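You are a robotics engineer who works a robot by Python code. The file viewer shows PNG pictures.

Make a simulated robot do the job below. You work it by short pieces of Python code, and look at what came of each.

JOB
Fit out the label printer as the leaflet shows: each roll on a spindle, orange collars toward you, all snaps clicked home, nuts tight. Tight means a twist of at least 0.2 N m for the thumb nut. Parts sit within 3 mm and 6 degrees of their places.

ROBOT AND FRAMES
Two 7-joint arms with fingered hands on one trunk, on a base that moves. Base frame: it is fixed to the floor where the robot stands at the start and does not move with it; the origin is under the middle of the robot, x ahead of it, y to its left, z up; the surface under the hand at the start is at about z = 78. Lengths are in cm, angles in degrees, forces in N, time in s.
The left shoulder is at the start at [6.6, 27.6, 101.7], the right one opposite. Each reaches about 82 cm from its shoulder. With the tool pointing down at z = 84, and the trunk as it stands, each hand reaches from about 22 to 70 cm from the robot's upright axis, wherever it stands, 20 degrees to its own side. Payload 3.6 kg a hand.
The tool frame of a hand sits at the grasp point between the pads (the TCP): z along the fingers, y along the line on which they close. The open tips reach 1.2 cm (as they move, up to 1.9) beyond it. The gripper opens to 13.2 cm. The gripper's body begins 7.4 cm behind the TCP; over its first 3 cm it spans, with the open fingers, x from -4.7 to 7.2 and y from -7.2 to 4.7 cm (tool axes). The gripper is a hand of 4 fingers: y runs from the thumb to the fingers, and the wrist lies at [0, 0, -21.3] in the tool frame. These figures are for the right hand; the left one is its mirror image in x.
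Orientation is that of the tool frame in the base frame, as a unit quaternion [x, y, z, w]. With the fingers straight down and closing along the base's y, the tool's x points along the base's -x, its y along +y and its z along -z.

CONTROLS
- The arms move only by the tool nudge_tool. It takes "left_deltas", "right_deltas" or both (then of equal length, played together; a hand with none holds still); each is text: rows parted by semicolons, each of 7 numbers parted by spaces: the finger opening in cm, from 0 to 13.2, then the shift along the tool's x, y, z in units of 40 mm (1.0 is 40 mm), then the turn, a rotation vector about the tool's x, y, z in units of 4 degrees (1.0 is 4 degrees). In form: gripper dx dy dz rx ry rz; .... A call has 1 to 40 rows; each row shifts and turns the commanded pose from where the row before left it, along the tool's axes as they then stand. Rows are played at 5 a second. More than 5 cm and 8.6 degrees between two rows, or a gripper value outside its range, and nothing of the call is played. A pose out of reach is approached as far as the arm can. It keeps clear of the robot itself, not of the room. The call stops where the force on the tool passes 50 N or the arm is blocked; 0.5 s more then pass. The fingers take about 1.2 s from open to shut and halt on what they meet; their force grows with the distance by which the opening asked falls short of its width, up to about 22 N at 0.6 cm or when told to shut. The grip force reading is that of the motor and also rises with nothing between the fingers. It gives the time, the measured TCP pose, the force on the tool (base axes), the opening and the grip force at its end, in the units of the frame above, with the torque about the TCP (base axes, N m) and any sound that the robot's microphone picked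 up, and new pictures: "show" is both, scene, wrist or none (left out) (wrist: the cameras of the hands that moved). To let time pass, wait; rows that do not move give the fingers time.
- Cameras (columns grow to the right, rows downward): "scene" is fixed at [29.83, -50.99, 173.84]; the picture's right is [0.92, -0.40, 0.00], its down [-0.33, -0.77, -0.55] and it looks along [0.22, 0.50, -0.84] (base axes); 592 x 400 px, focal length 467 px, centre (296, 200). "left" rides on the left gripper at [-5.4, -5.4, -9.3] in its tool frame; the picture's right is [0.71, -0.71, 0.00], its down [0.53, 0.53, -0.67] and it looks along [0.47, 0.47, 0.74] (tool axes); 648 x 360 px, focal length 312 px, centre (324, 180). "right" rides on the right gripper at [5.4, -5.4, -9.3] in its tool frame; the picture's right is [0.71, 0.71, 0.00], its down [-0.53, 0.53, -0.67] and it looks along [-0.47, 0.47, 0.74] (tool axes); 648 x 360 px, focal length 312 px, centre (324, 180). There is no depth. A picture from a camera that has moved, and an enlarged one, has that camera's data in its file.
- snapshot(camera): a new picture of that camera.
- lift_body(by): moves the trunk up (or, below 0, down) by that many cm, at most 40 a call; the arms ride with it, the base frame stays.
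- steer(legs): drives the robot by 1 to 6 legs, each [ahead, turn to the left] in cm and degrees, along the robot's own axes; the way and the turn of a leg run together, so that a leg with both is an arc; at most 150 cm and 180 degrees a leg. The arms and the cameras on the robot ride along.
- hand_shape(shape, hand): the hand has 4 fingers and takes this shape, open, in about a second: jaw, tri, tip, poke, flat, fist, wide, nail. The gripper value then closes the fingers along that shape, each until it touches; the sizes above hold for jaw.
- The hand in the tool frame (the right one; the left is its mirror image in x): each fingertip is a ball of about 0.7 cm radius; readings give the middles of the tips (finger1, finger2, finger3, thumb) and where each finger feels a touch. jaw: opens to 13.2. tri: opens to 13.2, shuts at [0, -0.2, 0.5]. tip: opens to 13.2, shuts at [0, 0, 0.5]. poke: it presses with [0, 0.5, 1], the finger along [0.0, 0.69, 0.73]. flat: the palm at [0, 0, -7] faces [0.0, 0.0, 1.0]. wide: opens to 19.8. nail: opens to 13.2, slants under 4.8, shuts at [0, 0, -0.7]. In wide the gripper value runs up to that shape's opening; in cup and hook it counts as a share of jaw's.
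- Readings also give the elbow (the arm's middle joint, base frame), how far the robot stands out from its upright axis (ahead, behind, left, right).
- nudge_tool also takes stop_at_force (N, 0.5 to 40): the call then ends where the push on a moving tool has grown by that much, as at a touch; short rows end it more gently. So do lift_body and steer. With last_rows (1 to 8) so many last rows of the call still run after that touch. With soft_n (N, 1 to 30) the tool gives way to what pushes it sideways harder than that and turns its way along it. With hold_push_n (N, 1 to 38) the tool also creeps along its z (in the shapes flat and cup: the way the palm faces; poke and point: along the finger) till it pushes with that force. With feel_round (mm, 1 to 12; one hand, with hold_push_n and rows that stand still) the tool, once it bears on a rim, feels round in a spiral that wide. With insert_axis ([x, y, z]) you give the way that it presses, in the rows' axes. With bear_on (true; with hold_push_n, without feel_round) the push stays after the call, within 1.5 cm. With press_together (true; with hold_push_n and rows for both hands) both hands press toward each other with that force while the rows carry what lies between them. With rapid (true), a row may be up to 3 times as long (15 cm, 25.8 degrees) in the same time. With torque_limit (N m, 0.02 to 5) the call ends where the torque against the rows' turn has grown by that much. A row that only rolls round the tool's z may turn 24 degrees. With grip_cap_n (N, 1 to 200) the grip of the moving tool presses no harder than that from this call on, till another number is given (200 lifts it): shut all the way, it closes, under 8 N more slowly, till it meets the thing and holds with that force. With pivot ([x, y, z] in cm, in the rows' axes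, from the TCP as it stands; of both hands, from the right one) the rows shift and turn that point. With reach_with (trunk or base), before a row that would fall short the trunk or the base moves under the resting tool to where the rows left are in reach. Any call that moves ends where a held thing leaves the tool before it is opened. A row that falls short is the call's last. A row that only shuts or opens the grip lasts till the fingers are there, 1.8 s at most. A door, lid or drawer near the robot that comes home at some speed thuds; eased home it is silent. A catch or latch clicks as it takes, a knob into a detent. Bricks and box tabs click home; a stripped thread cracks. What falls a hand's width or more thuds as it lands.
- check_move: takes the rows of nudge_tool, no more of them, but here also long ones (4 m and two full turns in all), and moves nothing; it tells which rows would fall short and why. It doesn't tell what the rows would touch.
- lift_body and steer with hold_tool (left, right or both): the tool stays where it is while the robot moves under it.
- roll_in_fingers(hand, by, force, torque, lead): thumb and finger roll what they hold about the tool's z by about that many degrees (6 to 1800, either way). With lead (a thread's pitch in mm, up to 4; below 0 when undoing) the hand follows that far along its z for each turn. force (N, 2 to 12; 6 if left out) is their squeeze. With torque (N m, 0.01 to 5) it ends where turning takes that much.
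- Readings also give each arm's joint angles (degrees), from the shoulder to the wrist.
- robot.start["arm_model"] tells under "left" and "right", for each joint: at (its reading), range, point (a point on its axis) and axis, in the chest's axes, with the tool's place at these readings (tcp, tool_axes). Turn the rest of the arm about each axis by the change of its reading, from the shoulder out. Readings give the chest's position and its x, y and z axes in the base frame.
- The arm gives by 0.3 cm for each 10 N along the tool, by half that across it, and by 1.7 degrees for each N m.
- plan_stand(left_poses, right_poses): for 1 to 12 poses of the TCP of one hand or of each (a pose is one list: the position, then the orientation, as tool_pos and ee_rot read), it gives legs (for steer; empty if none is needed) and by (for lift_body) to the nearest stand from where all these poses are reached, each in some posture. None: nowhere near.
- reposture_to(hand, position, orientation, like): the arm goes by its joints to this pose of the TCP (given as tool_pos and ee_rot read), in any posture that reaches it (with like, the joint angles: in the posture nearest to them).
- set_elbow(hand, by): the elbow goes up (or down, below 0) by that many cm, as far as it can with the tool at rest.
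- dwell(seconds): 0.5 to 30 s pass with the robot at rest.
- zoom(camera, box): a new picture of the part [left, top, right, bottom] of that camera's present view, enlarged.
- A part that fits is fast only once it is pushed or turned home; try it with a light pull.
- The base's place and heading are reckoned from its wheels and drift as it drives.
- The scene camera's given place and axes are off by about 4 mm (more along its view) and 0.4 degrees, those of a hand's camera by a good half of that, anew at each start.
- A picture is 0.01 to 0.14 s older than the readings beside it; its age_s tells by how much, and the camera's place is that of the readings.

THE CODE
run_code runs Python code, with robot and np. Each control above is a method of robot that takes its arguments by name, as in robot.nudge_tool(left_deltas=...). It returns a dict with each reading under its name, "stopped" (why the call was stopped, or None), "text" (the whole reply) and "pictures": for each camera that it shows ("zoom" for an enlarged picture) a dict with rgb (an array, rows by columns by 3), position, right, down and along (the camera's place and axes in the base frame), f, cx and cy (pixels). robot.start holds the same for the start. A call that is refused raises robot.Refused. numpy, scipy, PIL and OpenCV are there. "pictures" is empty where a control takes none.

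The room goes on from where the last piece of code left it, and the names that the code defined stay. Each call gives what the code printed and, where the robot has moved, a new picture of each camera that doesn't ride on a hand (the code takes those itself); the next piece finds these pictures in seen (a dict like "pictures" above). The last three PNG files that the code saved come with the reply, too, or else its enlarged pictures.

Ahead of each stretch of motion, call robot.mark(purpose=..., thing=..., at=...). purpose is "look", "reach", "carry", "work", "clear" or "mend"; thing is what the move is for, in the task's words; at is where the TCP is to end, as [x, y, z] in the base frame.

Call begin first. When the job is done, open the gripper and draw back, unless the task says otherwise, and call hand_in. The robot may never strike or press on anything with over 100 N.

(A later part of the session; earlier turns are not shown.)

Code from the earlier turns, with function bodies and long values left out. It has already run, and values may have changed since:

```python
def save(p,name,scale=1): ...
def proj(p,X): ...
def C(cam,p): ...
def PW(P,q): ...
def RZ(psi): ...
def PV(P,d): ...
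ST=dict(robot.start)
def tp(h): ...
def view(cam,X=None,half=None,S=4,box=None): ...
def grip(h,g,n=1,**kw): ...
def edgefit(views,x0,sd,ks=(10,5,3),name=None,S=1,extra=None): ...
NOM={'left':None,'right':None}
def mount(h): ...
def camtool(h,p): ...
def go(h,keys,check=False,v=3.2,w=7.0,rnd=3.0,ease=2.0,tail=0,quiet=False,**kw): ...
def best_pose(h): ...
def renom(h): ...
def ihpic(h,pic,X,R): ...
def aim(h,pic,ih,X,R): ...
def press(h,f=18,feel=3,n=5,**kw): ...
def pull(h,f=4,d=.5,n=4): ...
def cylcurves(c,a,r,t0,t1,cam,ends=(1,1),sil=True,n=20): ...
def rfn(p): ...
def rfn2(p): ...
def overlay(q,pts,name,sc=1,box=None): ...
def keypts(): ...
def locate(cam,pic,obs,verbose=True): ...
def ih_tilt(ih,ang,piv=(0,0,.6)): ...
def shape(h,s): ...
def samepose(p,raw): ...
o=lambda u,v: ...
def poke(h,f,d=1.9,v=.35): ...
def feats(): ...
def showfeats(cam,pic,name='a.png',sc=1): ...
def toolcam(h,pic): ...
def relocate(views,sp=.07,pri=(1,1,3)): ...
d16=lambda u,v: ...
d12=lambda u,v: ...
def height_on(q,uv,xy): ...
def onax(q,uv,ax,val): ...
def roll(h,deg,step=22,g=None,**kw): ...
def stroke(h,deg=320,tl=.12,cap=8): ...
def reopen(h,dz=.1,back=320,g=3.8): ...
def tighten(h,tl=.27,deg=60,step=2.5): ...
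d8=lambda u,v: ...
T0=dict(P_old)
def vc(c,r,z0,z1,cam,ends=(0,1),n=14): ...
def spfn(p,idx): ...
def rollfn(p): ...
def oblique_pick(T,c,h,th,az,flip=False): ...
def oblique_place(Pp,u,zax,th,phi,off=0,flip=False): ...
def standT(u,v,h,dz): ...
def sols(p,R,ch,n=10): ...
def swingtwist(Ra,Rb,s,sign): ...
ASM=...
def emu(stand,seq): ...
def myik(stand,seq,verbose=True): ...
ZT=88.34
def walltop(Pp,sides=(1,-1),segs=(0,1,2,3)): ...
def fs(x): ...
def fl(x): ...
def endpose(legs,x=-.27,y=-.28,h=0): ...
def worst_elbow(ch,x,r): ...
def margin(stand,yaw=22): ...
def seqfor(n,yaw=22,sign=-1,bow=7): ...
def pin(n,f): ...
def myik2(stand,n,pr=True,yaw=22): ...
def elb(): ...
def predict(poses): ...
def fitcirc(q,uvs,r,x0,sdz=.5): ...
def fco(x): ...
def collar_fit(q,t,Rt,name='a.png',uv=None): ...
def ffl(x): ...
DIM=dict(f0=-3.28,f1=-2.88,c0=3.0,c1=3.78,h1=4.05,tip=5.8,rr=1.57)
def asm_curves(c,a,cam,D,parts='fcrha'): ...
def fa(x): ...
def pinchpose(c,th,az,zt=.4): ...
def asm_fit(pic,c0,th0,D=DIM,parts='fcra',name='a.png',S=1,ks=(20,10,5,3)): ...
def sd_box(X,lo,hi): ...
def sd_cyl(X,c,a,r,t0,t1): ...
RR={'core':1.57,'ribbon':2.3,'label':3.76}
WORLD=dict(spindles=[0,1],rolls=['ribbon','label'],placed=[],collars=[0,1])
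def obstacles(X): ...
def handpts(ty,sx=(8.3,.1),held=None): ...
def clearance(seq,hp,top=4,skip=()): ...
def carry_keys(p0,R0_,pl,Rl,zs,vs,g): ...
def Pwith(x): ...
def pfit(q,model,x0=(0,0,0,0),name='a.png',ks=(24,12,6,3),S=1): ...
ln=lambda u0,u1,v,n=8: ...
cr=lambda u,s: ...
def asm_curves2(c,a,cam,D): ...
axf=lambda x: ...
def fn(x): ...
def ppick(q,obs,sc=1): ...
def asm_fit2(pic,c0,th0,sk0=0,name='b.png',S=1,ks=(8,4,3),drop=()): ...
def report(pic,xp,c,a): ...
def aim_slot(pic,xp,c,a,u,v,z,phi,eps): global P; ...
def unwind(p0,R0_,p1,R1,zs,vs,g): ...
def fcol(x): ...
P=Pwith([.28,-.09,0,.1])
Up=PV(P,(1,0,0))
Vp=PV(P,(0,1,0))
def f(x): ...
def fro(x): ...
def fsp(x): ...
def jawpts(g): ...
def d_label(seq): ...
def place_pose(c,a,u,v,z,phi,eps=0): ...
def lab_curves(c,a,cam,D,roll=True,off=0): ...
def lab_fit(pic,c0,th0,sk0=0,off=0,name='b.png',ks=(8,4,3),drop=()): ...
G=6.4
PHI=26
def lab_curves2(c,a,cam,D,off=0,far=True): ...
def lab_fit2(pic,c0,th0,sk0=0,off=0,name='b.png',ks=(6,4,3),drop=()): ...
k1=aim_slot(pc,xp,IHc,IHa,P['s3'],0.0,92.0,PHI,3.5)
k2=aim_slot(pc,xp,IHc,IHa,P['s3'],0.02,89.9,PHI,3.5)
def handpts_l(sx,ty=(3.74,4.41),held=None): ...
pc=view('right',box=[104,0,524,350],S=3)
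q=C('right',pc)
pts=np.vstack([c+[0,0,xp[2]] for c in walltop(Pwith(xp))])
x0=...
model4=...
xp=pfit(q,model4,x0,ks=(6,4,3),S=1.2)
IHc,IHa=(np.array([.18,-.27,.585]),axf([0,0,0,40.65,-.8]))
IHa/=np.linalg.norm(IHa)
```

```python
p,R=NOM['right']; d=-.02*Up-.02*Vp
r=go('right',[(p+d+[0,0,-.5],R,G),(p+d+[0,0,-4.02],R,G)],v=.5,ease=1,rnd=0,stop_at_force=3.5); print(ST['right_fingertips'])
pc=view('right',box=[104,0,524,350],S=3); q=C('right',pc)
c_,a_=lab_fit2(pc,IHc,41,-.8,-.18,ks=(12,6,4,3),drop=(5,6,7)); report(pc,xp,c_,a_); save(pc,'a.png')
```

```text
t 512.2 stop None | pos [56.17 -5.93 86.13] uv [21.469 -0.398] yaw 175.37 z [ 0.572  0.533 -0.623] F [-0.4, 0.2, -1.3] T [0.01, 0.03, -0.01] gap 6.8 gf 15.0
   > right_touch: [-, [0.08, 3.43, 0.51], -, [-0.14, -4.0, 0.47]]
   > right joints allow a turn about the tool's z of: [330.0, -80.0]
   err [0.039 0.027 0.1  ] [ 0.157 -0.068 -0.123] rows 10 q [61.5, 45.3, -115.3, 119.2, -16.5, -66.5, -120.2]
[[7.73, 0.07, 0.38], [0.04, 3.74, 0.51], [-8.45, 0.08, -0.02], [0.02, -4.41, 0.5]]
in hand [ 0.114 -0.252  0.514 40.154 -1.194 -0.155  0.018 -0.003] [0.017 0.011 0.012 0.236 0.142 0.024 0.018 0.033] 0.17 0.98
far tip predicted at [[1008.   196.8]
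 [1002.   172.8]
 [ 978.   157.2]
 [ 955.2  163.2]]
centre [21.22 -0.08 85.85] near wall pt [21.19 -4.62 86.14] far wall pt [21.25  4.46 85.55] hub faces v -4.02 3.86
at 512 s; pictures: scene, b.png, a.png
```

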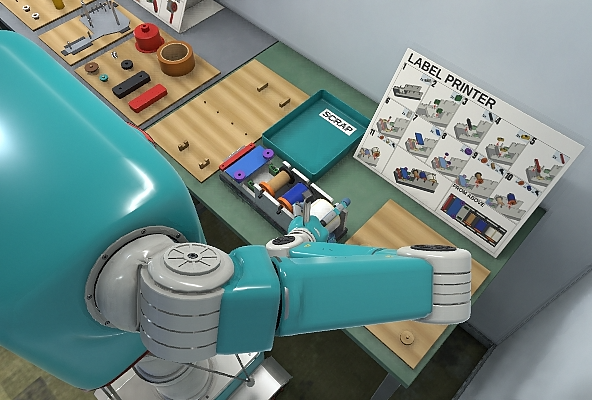

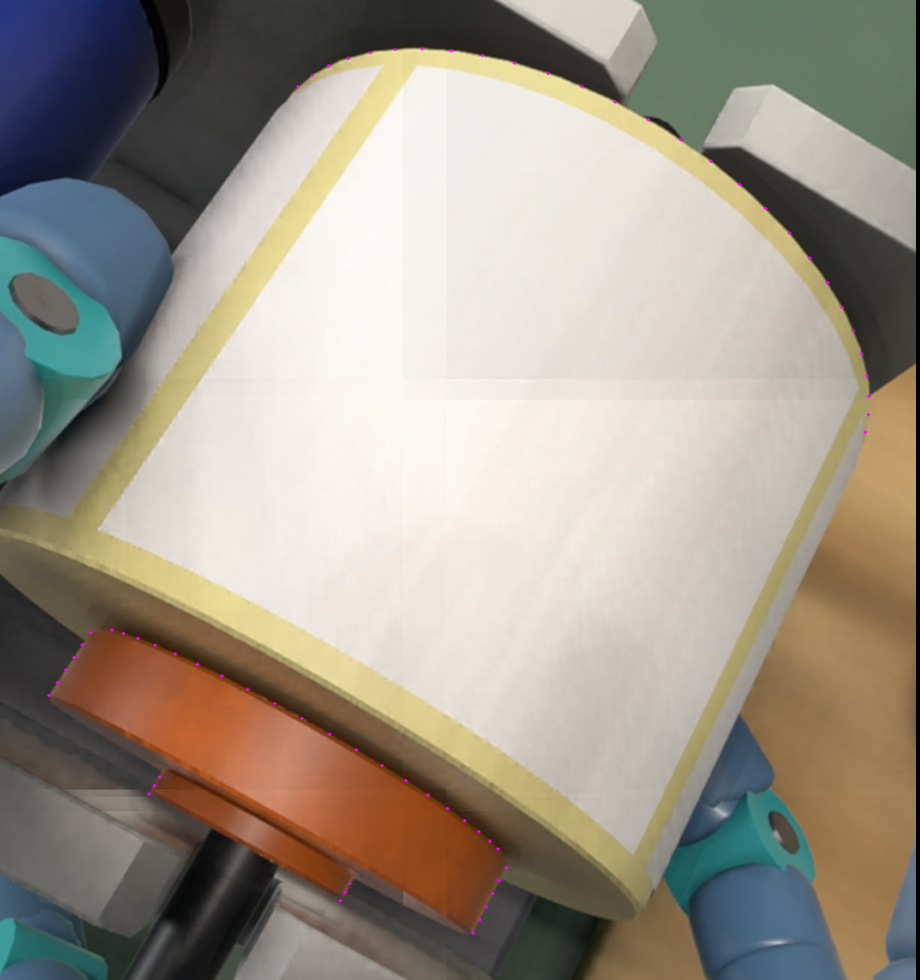

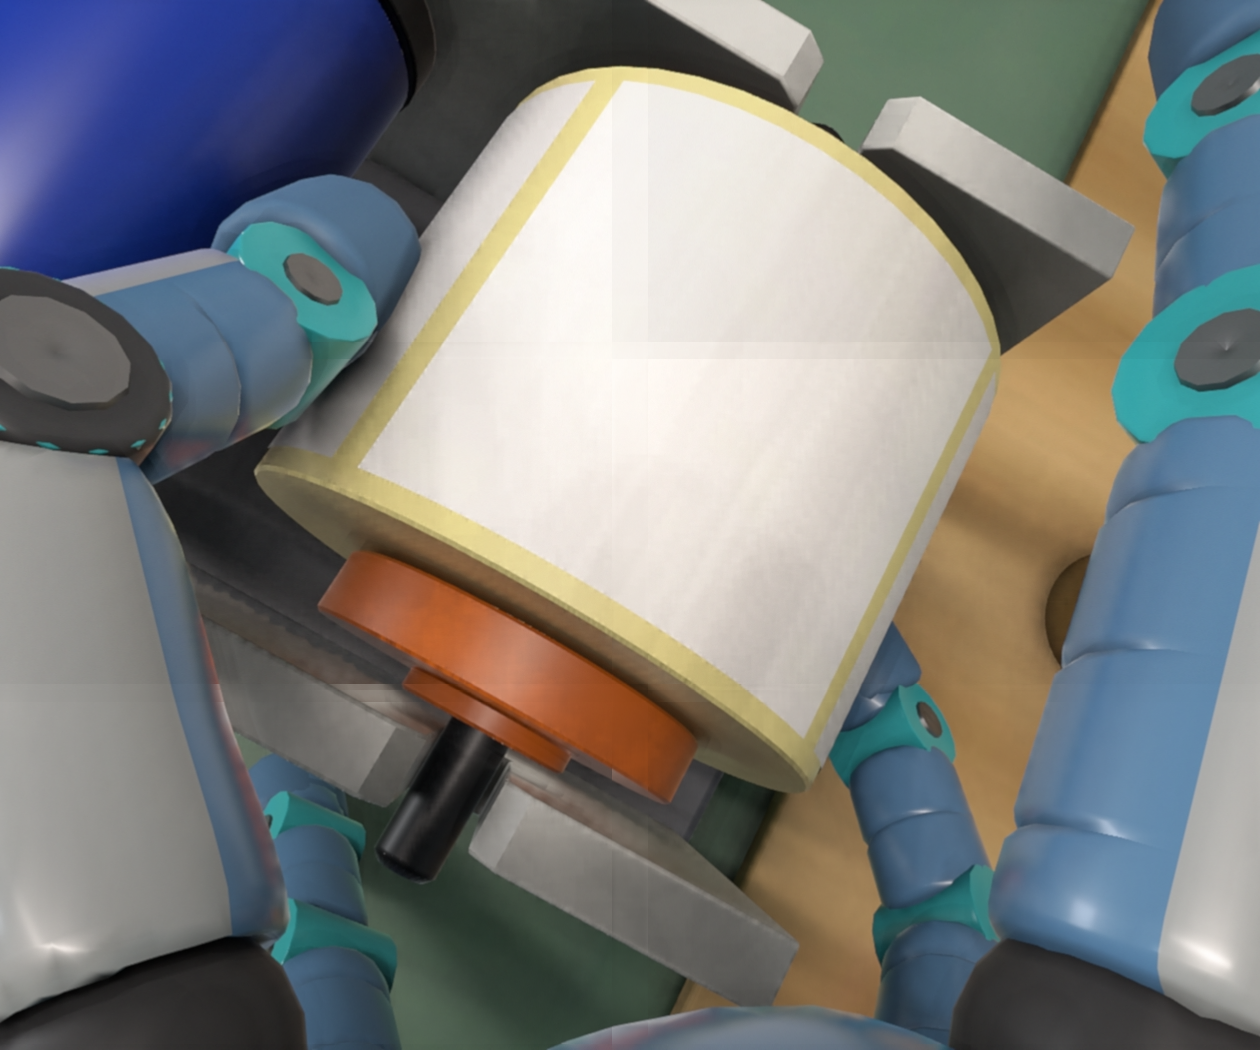

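```python
p,R=NOM['right']; rh=PV(P,(np.sin(np.radians(PHI)),0,np.cos(np.radians(PHI))))
end=PW(T0,(36,-8,106))
robot.mark(purpose='clear',thing='spindle with label roll',at=end.tolist())
grip('right',8.4,2,grip_cap_n=200)
pc=view('right',box=[104,0,524,350],S=3); q=C('right',pc)
c_,a_=lab_fit2(pc,c_+[-.15,0,.1],43.5,0,-.18,ks=(16,8,4,3),drop=(5,6,7)); report(pc,xp,c_,a_)
WORLD['placed']=['core','ribbon','label']; RR['label']=3.77
yy=R.apply([0,1,0]); p1=p+3*rh-.15*yy-.2*Vp; p2=p+9*rh-.6*Vp
keys=[(p1,R,8.4),(p2,R,8.4)]+unwind(p2,R,end,RZ(32),[p2[2],98.5,102,104.5,106],[0,1,1.5,1,0],8.4)[1:]
print(swingtwist(R,RZ(32),1,1)[1]); seq=go('right',keys,check=True,v=2.8,w=8,rnd=2); clearance(seq,handpts(4.9,(9.6,-.85)),6); predict([k[:2] for k in keys])
```

```text
t 513.8 stop None | pos [56.02 -6.08 85.97] uv [21.556 -0.592] yaw 175.41 z [ 0.573  0.535 -0.621] F [0.2, 0.4, -0.2] T [0.0, 0.02, 0.01] gap 8.48 gf 0.0
   > left_mean force: [0.09, 0.01, -0.02]
   > right_mean force: [-0.01, -0.11, -0.52]
   > right joints allow a turn about the tool's z of: [330.0, -80.0]
   tips [[9.61, 0.0, -0.91], [-0.05, 4.87, 0.45], [-9.16, -0.03, -0.6], [0.02, -4.88, 0.53]]
in hand [ 0.063 -0.133  0.68  43.704  0.265 -0.164  0.053 -0.174] [0.034 0.02  0.016 0.503 0.308 0.053 0.047 0.095] 0.32 0.94
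far tip predicted at [[1021.2  184.8]
 [1015.2  162. ]
 [ 990.   146.4]
 [ 967.2  151.2]]
centre [21.18 -0.1  85.63] near wall pt [21.11 -4.65 85.63] far wall pt [21.24  4.45 85.63] hub faces v -4.05 3.85
156.77844236722095
26 rows: every row is in reach
  clearances [((0.41, 0), ('placed label', 'thumb')), ((0.6, 0), ('placed label', '+y')), ((1.0, 0), ('placed ribbon', 'thumb')), ((1.51, 0), ('wall-1', 'palm')), ((1.55, 2), ('placed label', '-x')), ((1.58, 0), ('base', '-x'))]
    [  64.   50. -116.  125.  -15.  -67. -121.] e 0.00 elbow [ 51.8 -12.2 119.5] worst 55.7
    [  70.   60. -117.  135.  -13.  -66. -123.] e 0.01 elbow [ 55.  -13.6 124.4] worst 58.9
    [  75.   71. -106.  141.   18.  -57. -103.] e 0.01 elbow [ 58.3 -16.8 129.5] worst 60.5
    [ 81.  79. -98. 141.  51. -56. -85.] e 0.01 elbow [ 59.7 -19.2 133.2] worst 61.1
    [ 85.  82. -93. 138.  77. -63. -62.] e 0.00 elbow [ 60.2 -20.7 135.1] worst 61.4
    [ 88.  84. -92. 135.  93. -72. -33.] e 0.00 elbow [ 60.2 -21.2 136.1] worst 61.4
at 514 s; pictures: scene, b.png
```

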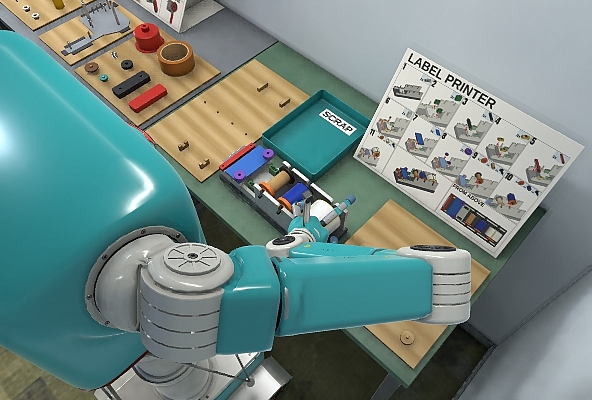

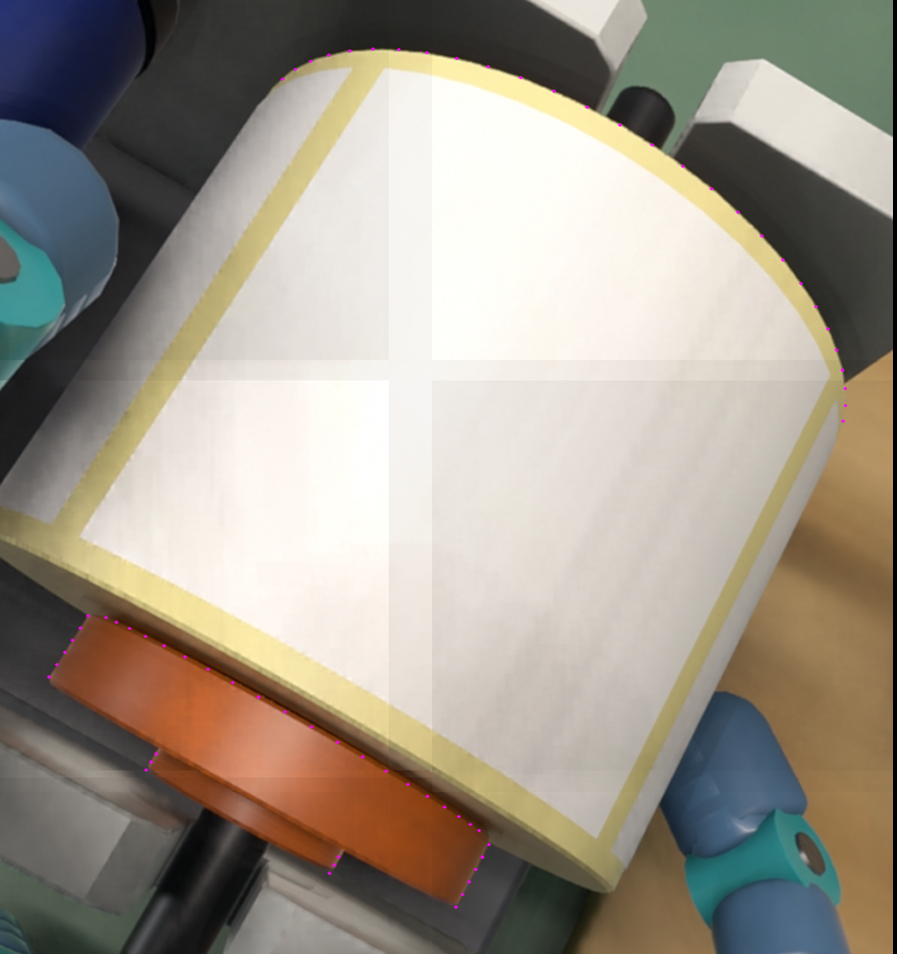

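```python
end=PW(T0,(32,-4,106)); robot.mark(purpose='clear',thing='label printer',at=end.tolist())
keys=[(p1,R,8.4),(p2,R,8.4)]+[(k[0],k[1],g) for k,g in zip(unwind(p2,R,end,RZ(55),[p2[2],98.5,102,104.5,106],[0,1,1.5,1,0],8.4)[1:],(9.6,10.8,12,13.2))]
seq=go('right',keys,check=True,v=2.8,w=8,rnd=2); clearance(seq,handpts(4.9,(9.6,-.85)),4); clearance(seq[7:],handpts(7.2,(9.6,-.85)),3)
go('right',keys,v=2.8,w=8,rnd=2); print('elbow',elb())
pf=view('right',box=[194,40,454,320],S=5); save(pf,'a.png')
sf=view('scene',box=[205,130,365,270],S=6); save(sf,'b.png',1.3)
```

```text
24 rows: every row is in reach
  clearances [((0.4, 0), ('placed label', 'thumb')), ((0.59, 0), ('placed label', '+y')), ((0.98, 0), ('placed ribbon', 'thumb')), ((1.49, 0), ('wall-1', 'palm'))]
  clearances [((6.45, 0), ('wall-1', '-x')), ((6.64, 0), ('placed label', '-x')), ((7.51, 0), ('wall-1', '+y'))]
t 519.1 stop None | pos [ 57.16 -16.31 105.86] uv [31.52  -3.174] yaw 55.03 z [ 0.004  0.    -1.   ] F [-0.6, -0.6, 0.4] T [-0.01, -0.03, 0.01] gap 13.01 gf 0.1
   > right joints allow a turn about the tool's z of: [220.0, -120.0]
   err [ 0.098  0.141 -0.076] [ 0.006 -0.173  0.024] rows 24 q [92.4, 72.8, -93.7, 125.9, 95.5, -71.5, -53.5]
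elbow [ 56.5 -16.3 136.5]
at 519 s; pictures: scene, a.png, b.png
```

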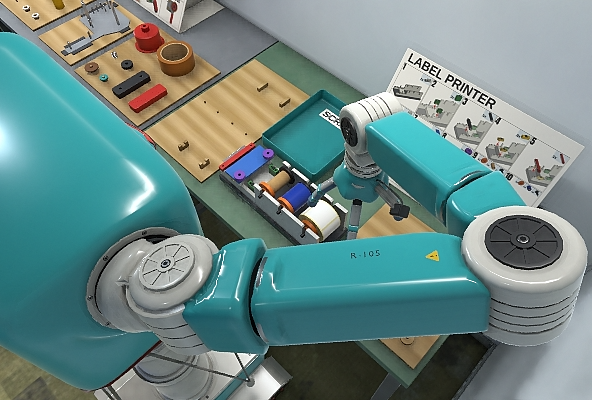

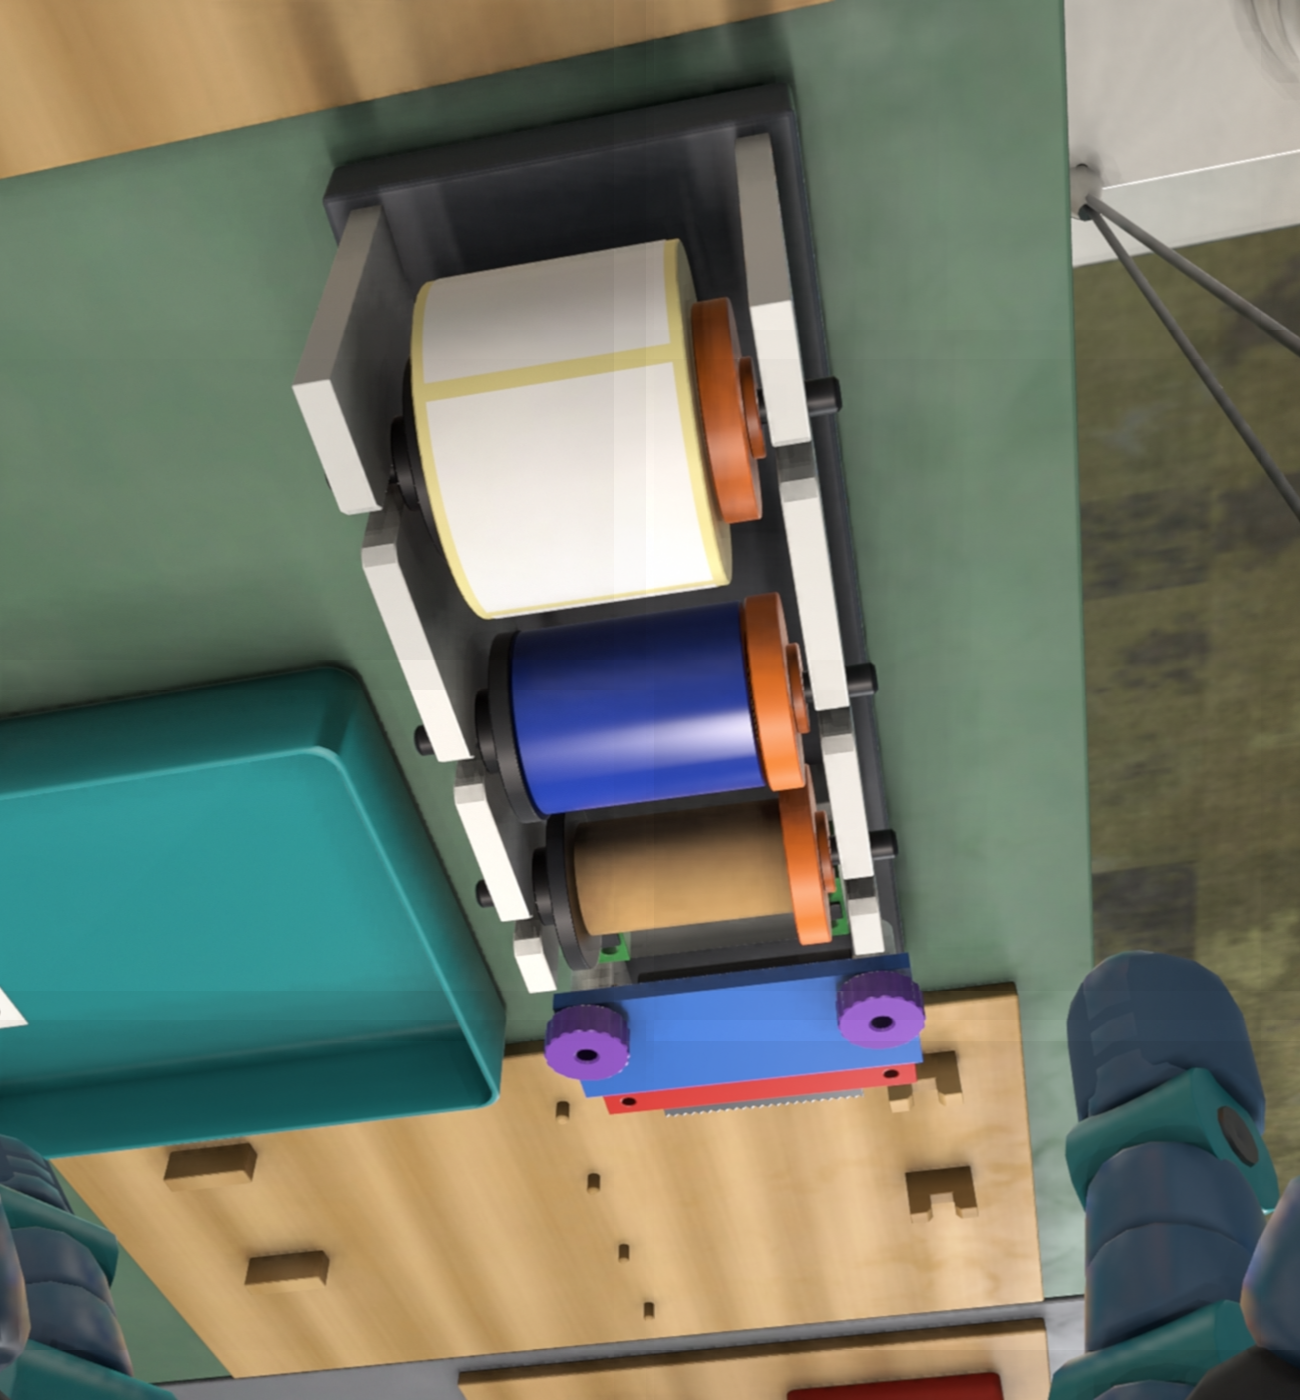

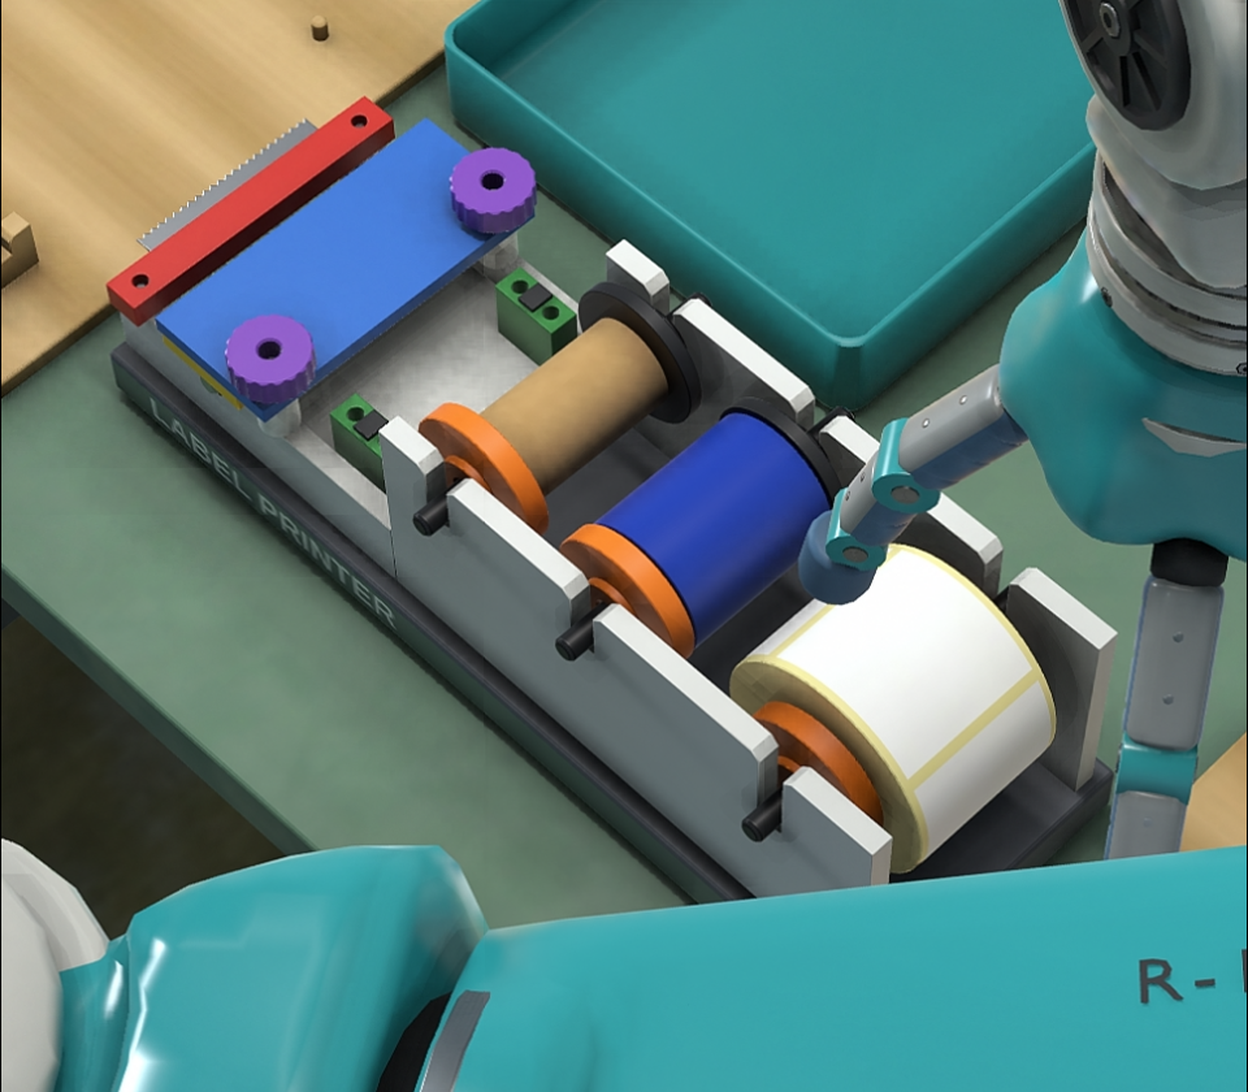

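```python
q=C('right',pf)
xp=pfit(q,[c for c in [ln(a,b,s*v,max(3,int((b-a)*2))) for s in(1,-1) for v in(4.16,4.94) for a,b in((5.41,7.05),(8.59,13.06),(14.6,20.45),(21.99,25))]]+[cr(25,1),cr(25,-1),cr(5.41,1),cr(5.41,-1)],(0,0,0,0),ks=(12,6,4,3),name='a.png',S=.9)
Pn=Pwith(xp); cam=q['position']; allp=[]
for n in ASM:
    u0,z0=P[ASM[n]['u']],ASM[n]['zax']
    def fn(x):
        c=PW(Pn,(x[0],x[1],x[2]+xp[2])); a=-PV(Pn,(0,1,0))
        cs=cylcurves(c,a,2.4,2.85,3.64,cam,(0,0),n=6)+cylcurves(c,a,2.39,2.85,3.64,cam,(1,1),sil=False,n=8)+cylcurves(c,a,.39,5.1,5.6,cam,(0,0),n=4)+cylcurves(c,a,.33,5,5.76,cam,(0,1),sil=False,n=4)
        if n!='label': cs+=cylcurves(c,a,2.39,-3.28,-2.85,cam,(1,0),sil=False,n=8)
        cs+=cylcurves(c-[0,0,.08],a,RR[n],-2.75+x[3],2.75+x[3],cam,(1,0),sil=True,n=8)[(1 if n=='core' else 0):]
        return cs
    x,sd,m,fr=edgefit([(q,fn)],[u0,0,z0,0],[.3,.3,.2,.2],ks=(10,5,3)); allp+=fn(x)
    print(n,'spindle off u %.2f v %.2f z %.2f | roll centre v %.2f'%(x[0]-u0,x[1],x[2]-z0,x[1]-x[3]),sd.round(3),round(m,2),round(fr,2))
overlay(q,np.vstack(allp),'b.png',1.5,box=(280,200,950,1020))
print(ST['left_finger_gap'],ST['right_finger_gap'],tp('left')[0],tp('right')[0])
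```

```text
printer du,dv,dz,dyaw [-0.11   0.236  0.041 -0.314] [0.014 0.006 0.019 0.035] 0.5 0.91
core spindle off u 0.05 v 0.07 z 0.05 | roll centre v 0.08 [0.08  0.014 0.068 0.017] 0.75 0.82
ribbon spindle off u 0.04 v 0.05 z 0.11 | roll centre v 0.07 [0.05  0.01  0.054 0.014] 0.59 0.76
label spindle off u -0.00 v 0.03 z 0.06 | roll centre v 0.03 [0.031 0.009 0.05  0.017] 0.59 0.79
5.98 13.01 [ 30.73  33.23 129.94] [ 57.16 -16.31 105.86]
at 519 s; pictures: a.png, b.png
```

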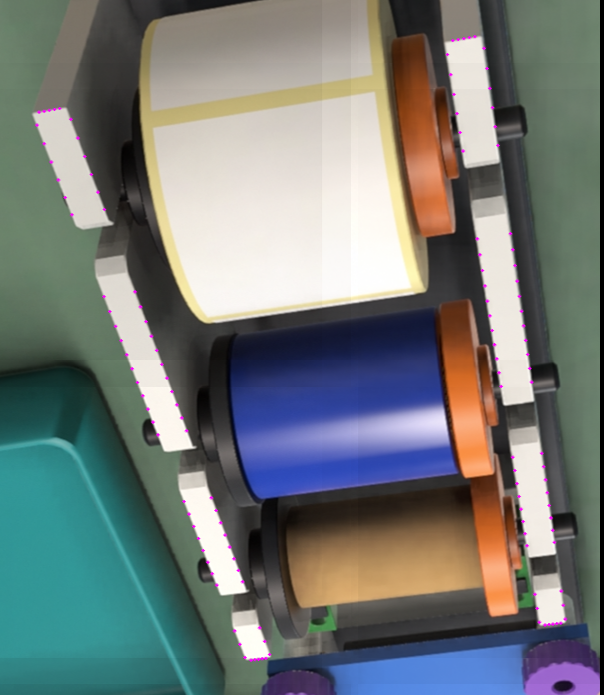

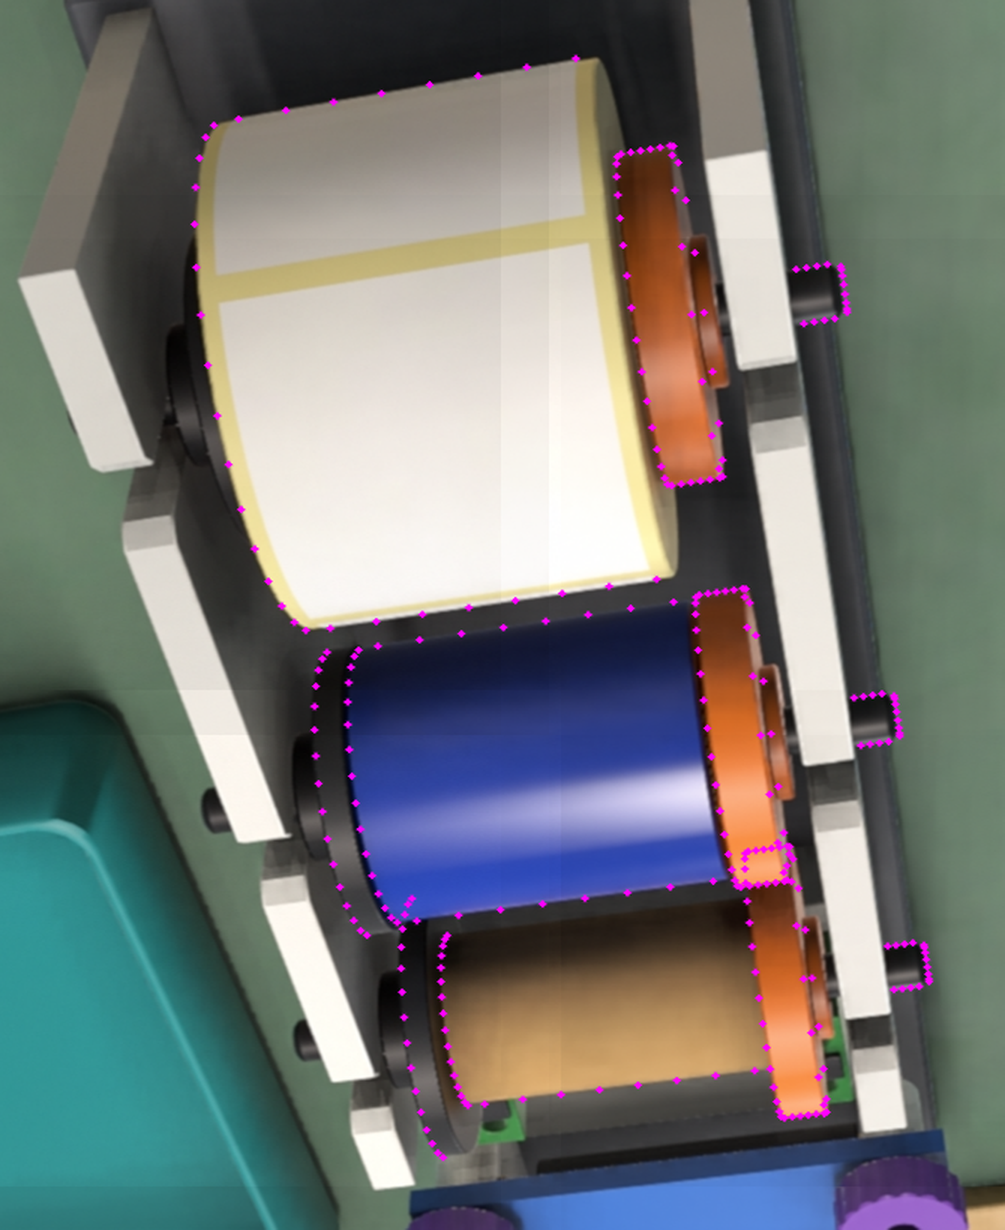

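Request:
hand_in()

```text
Handed in.
```

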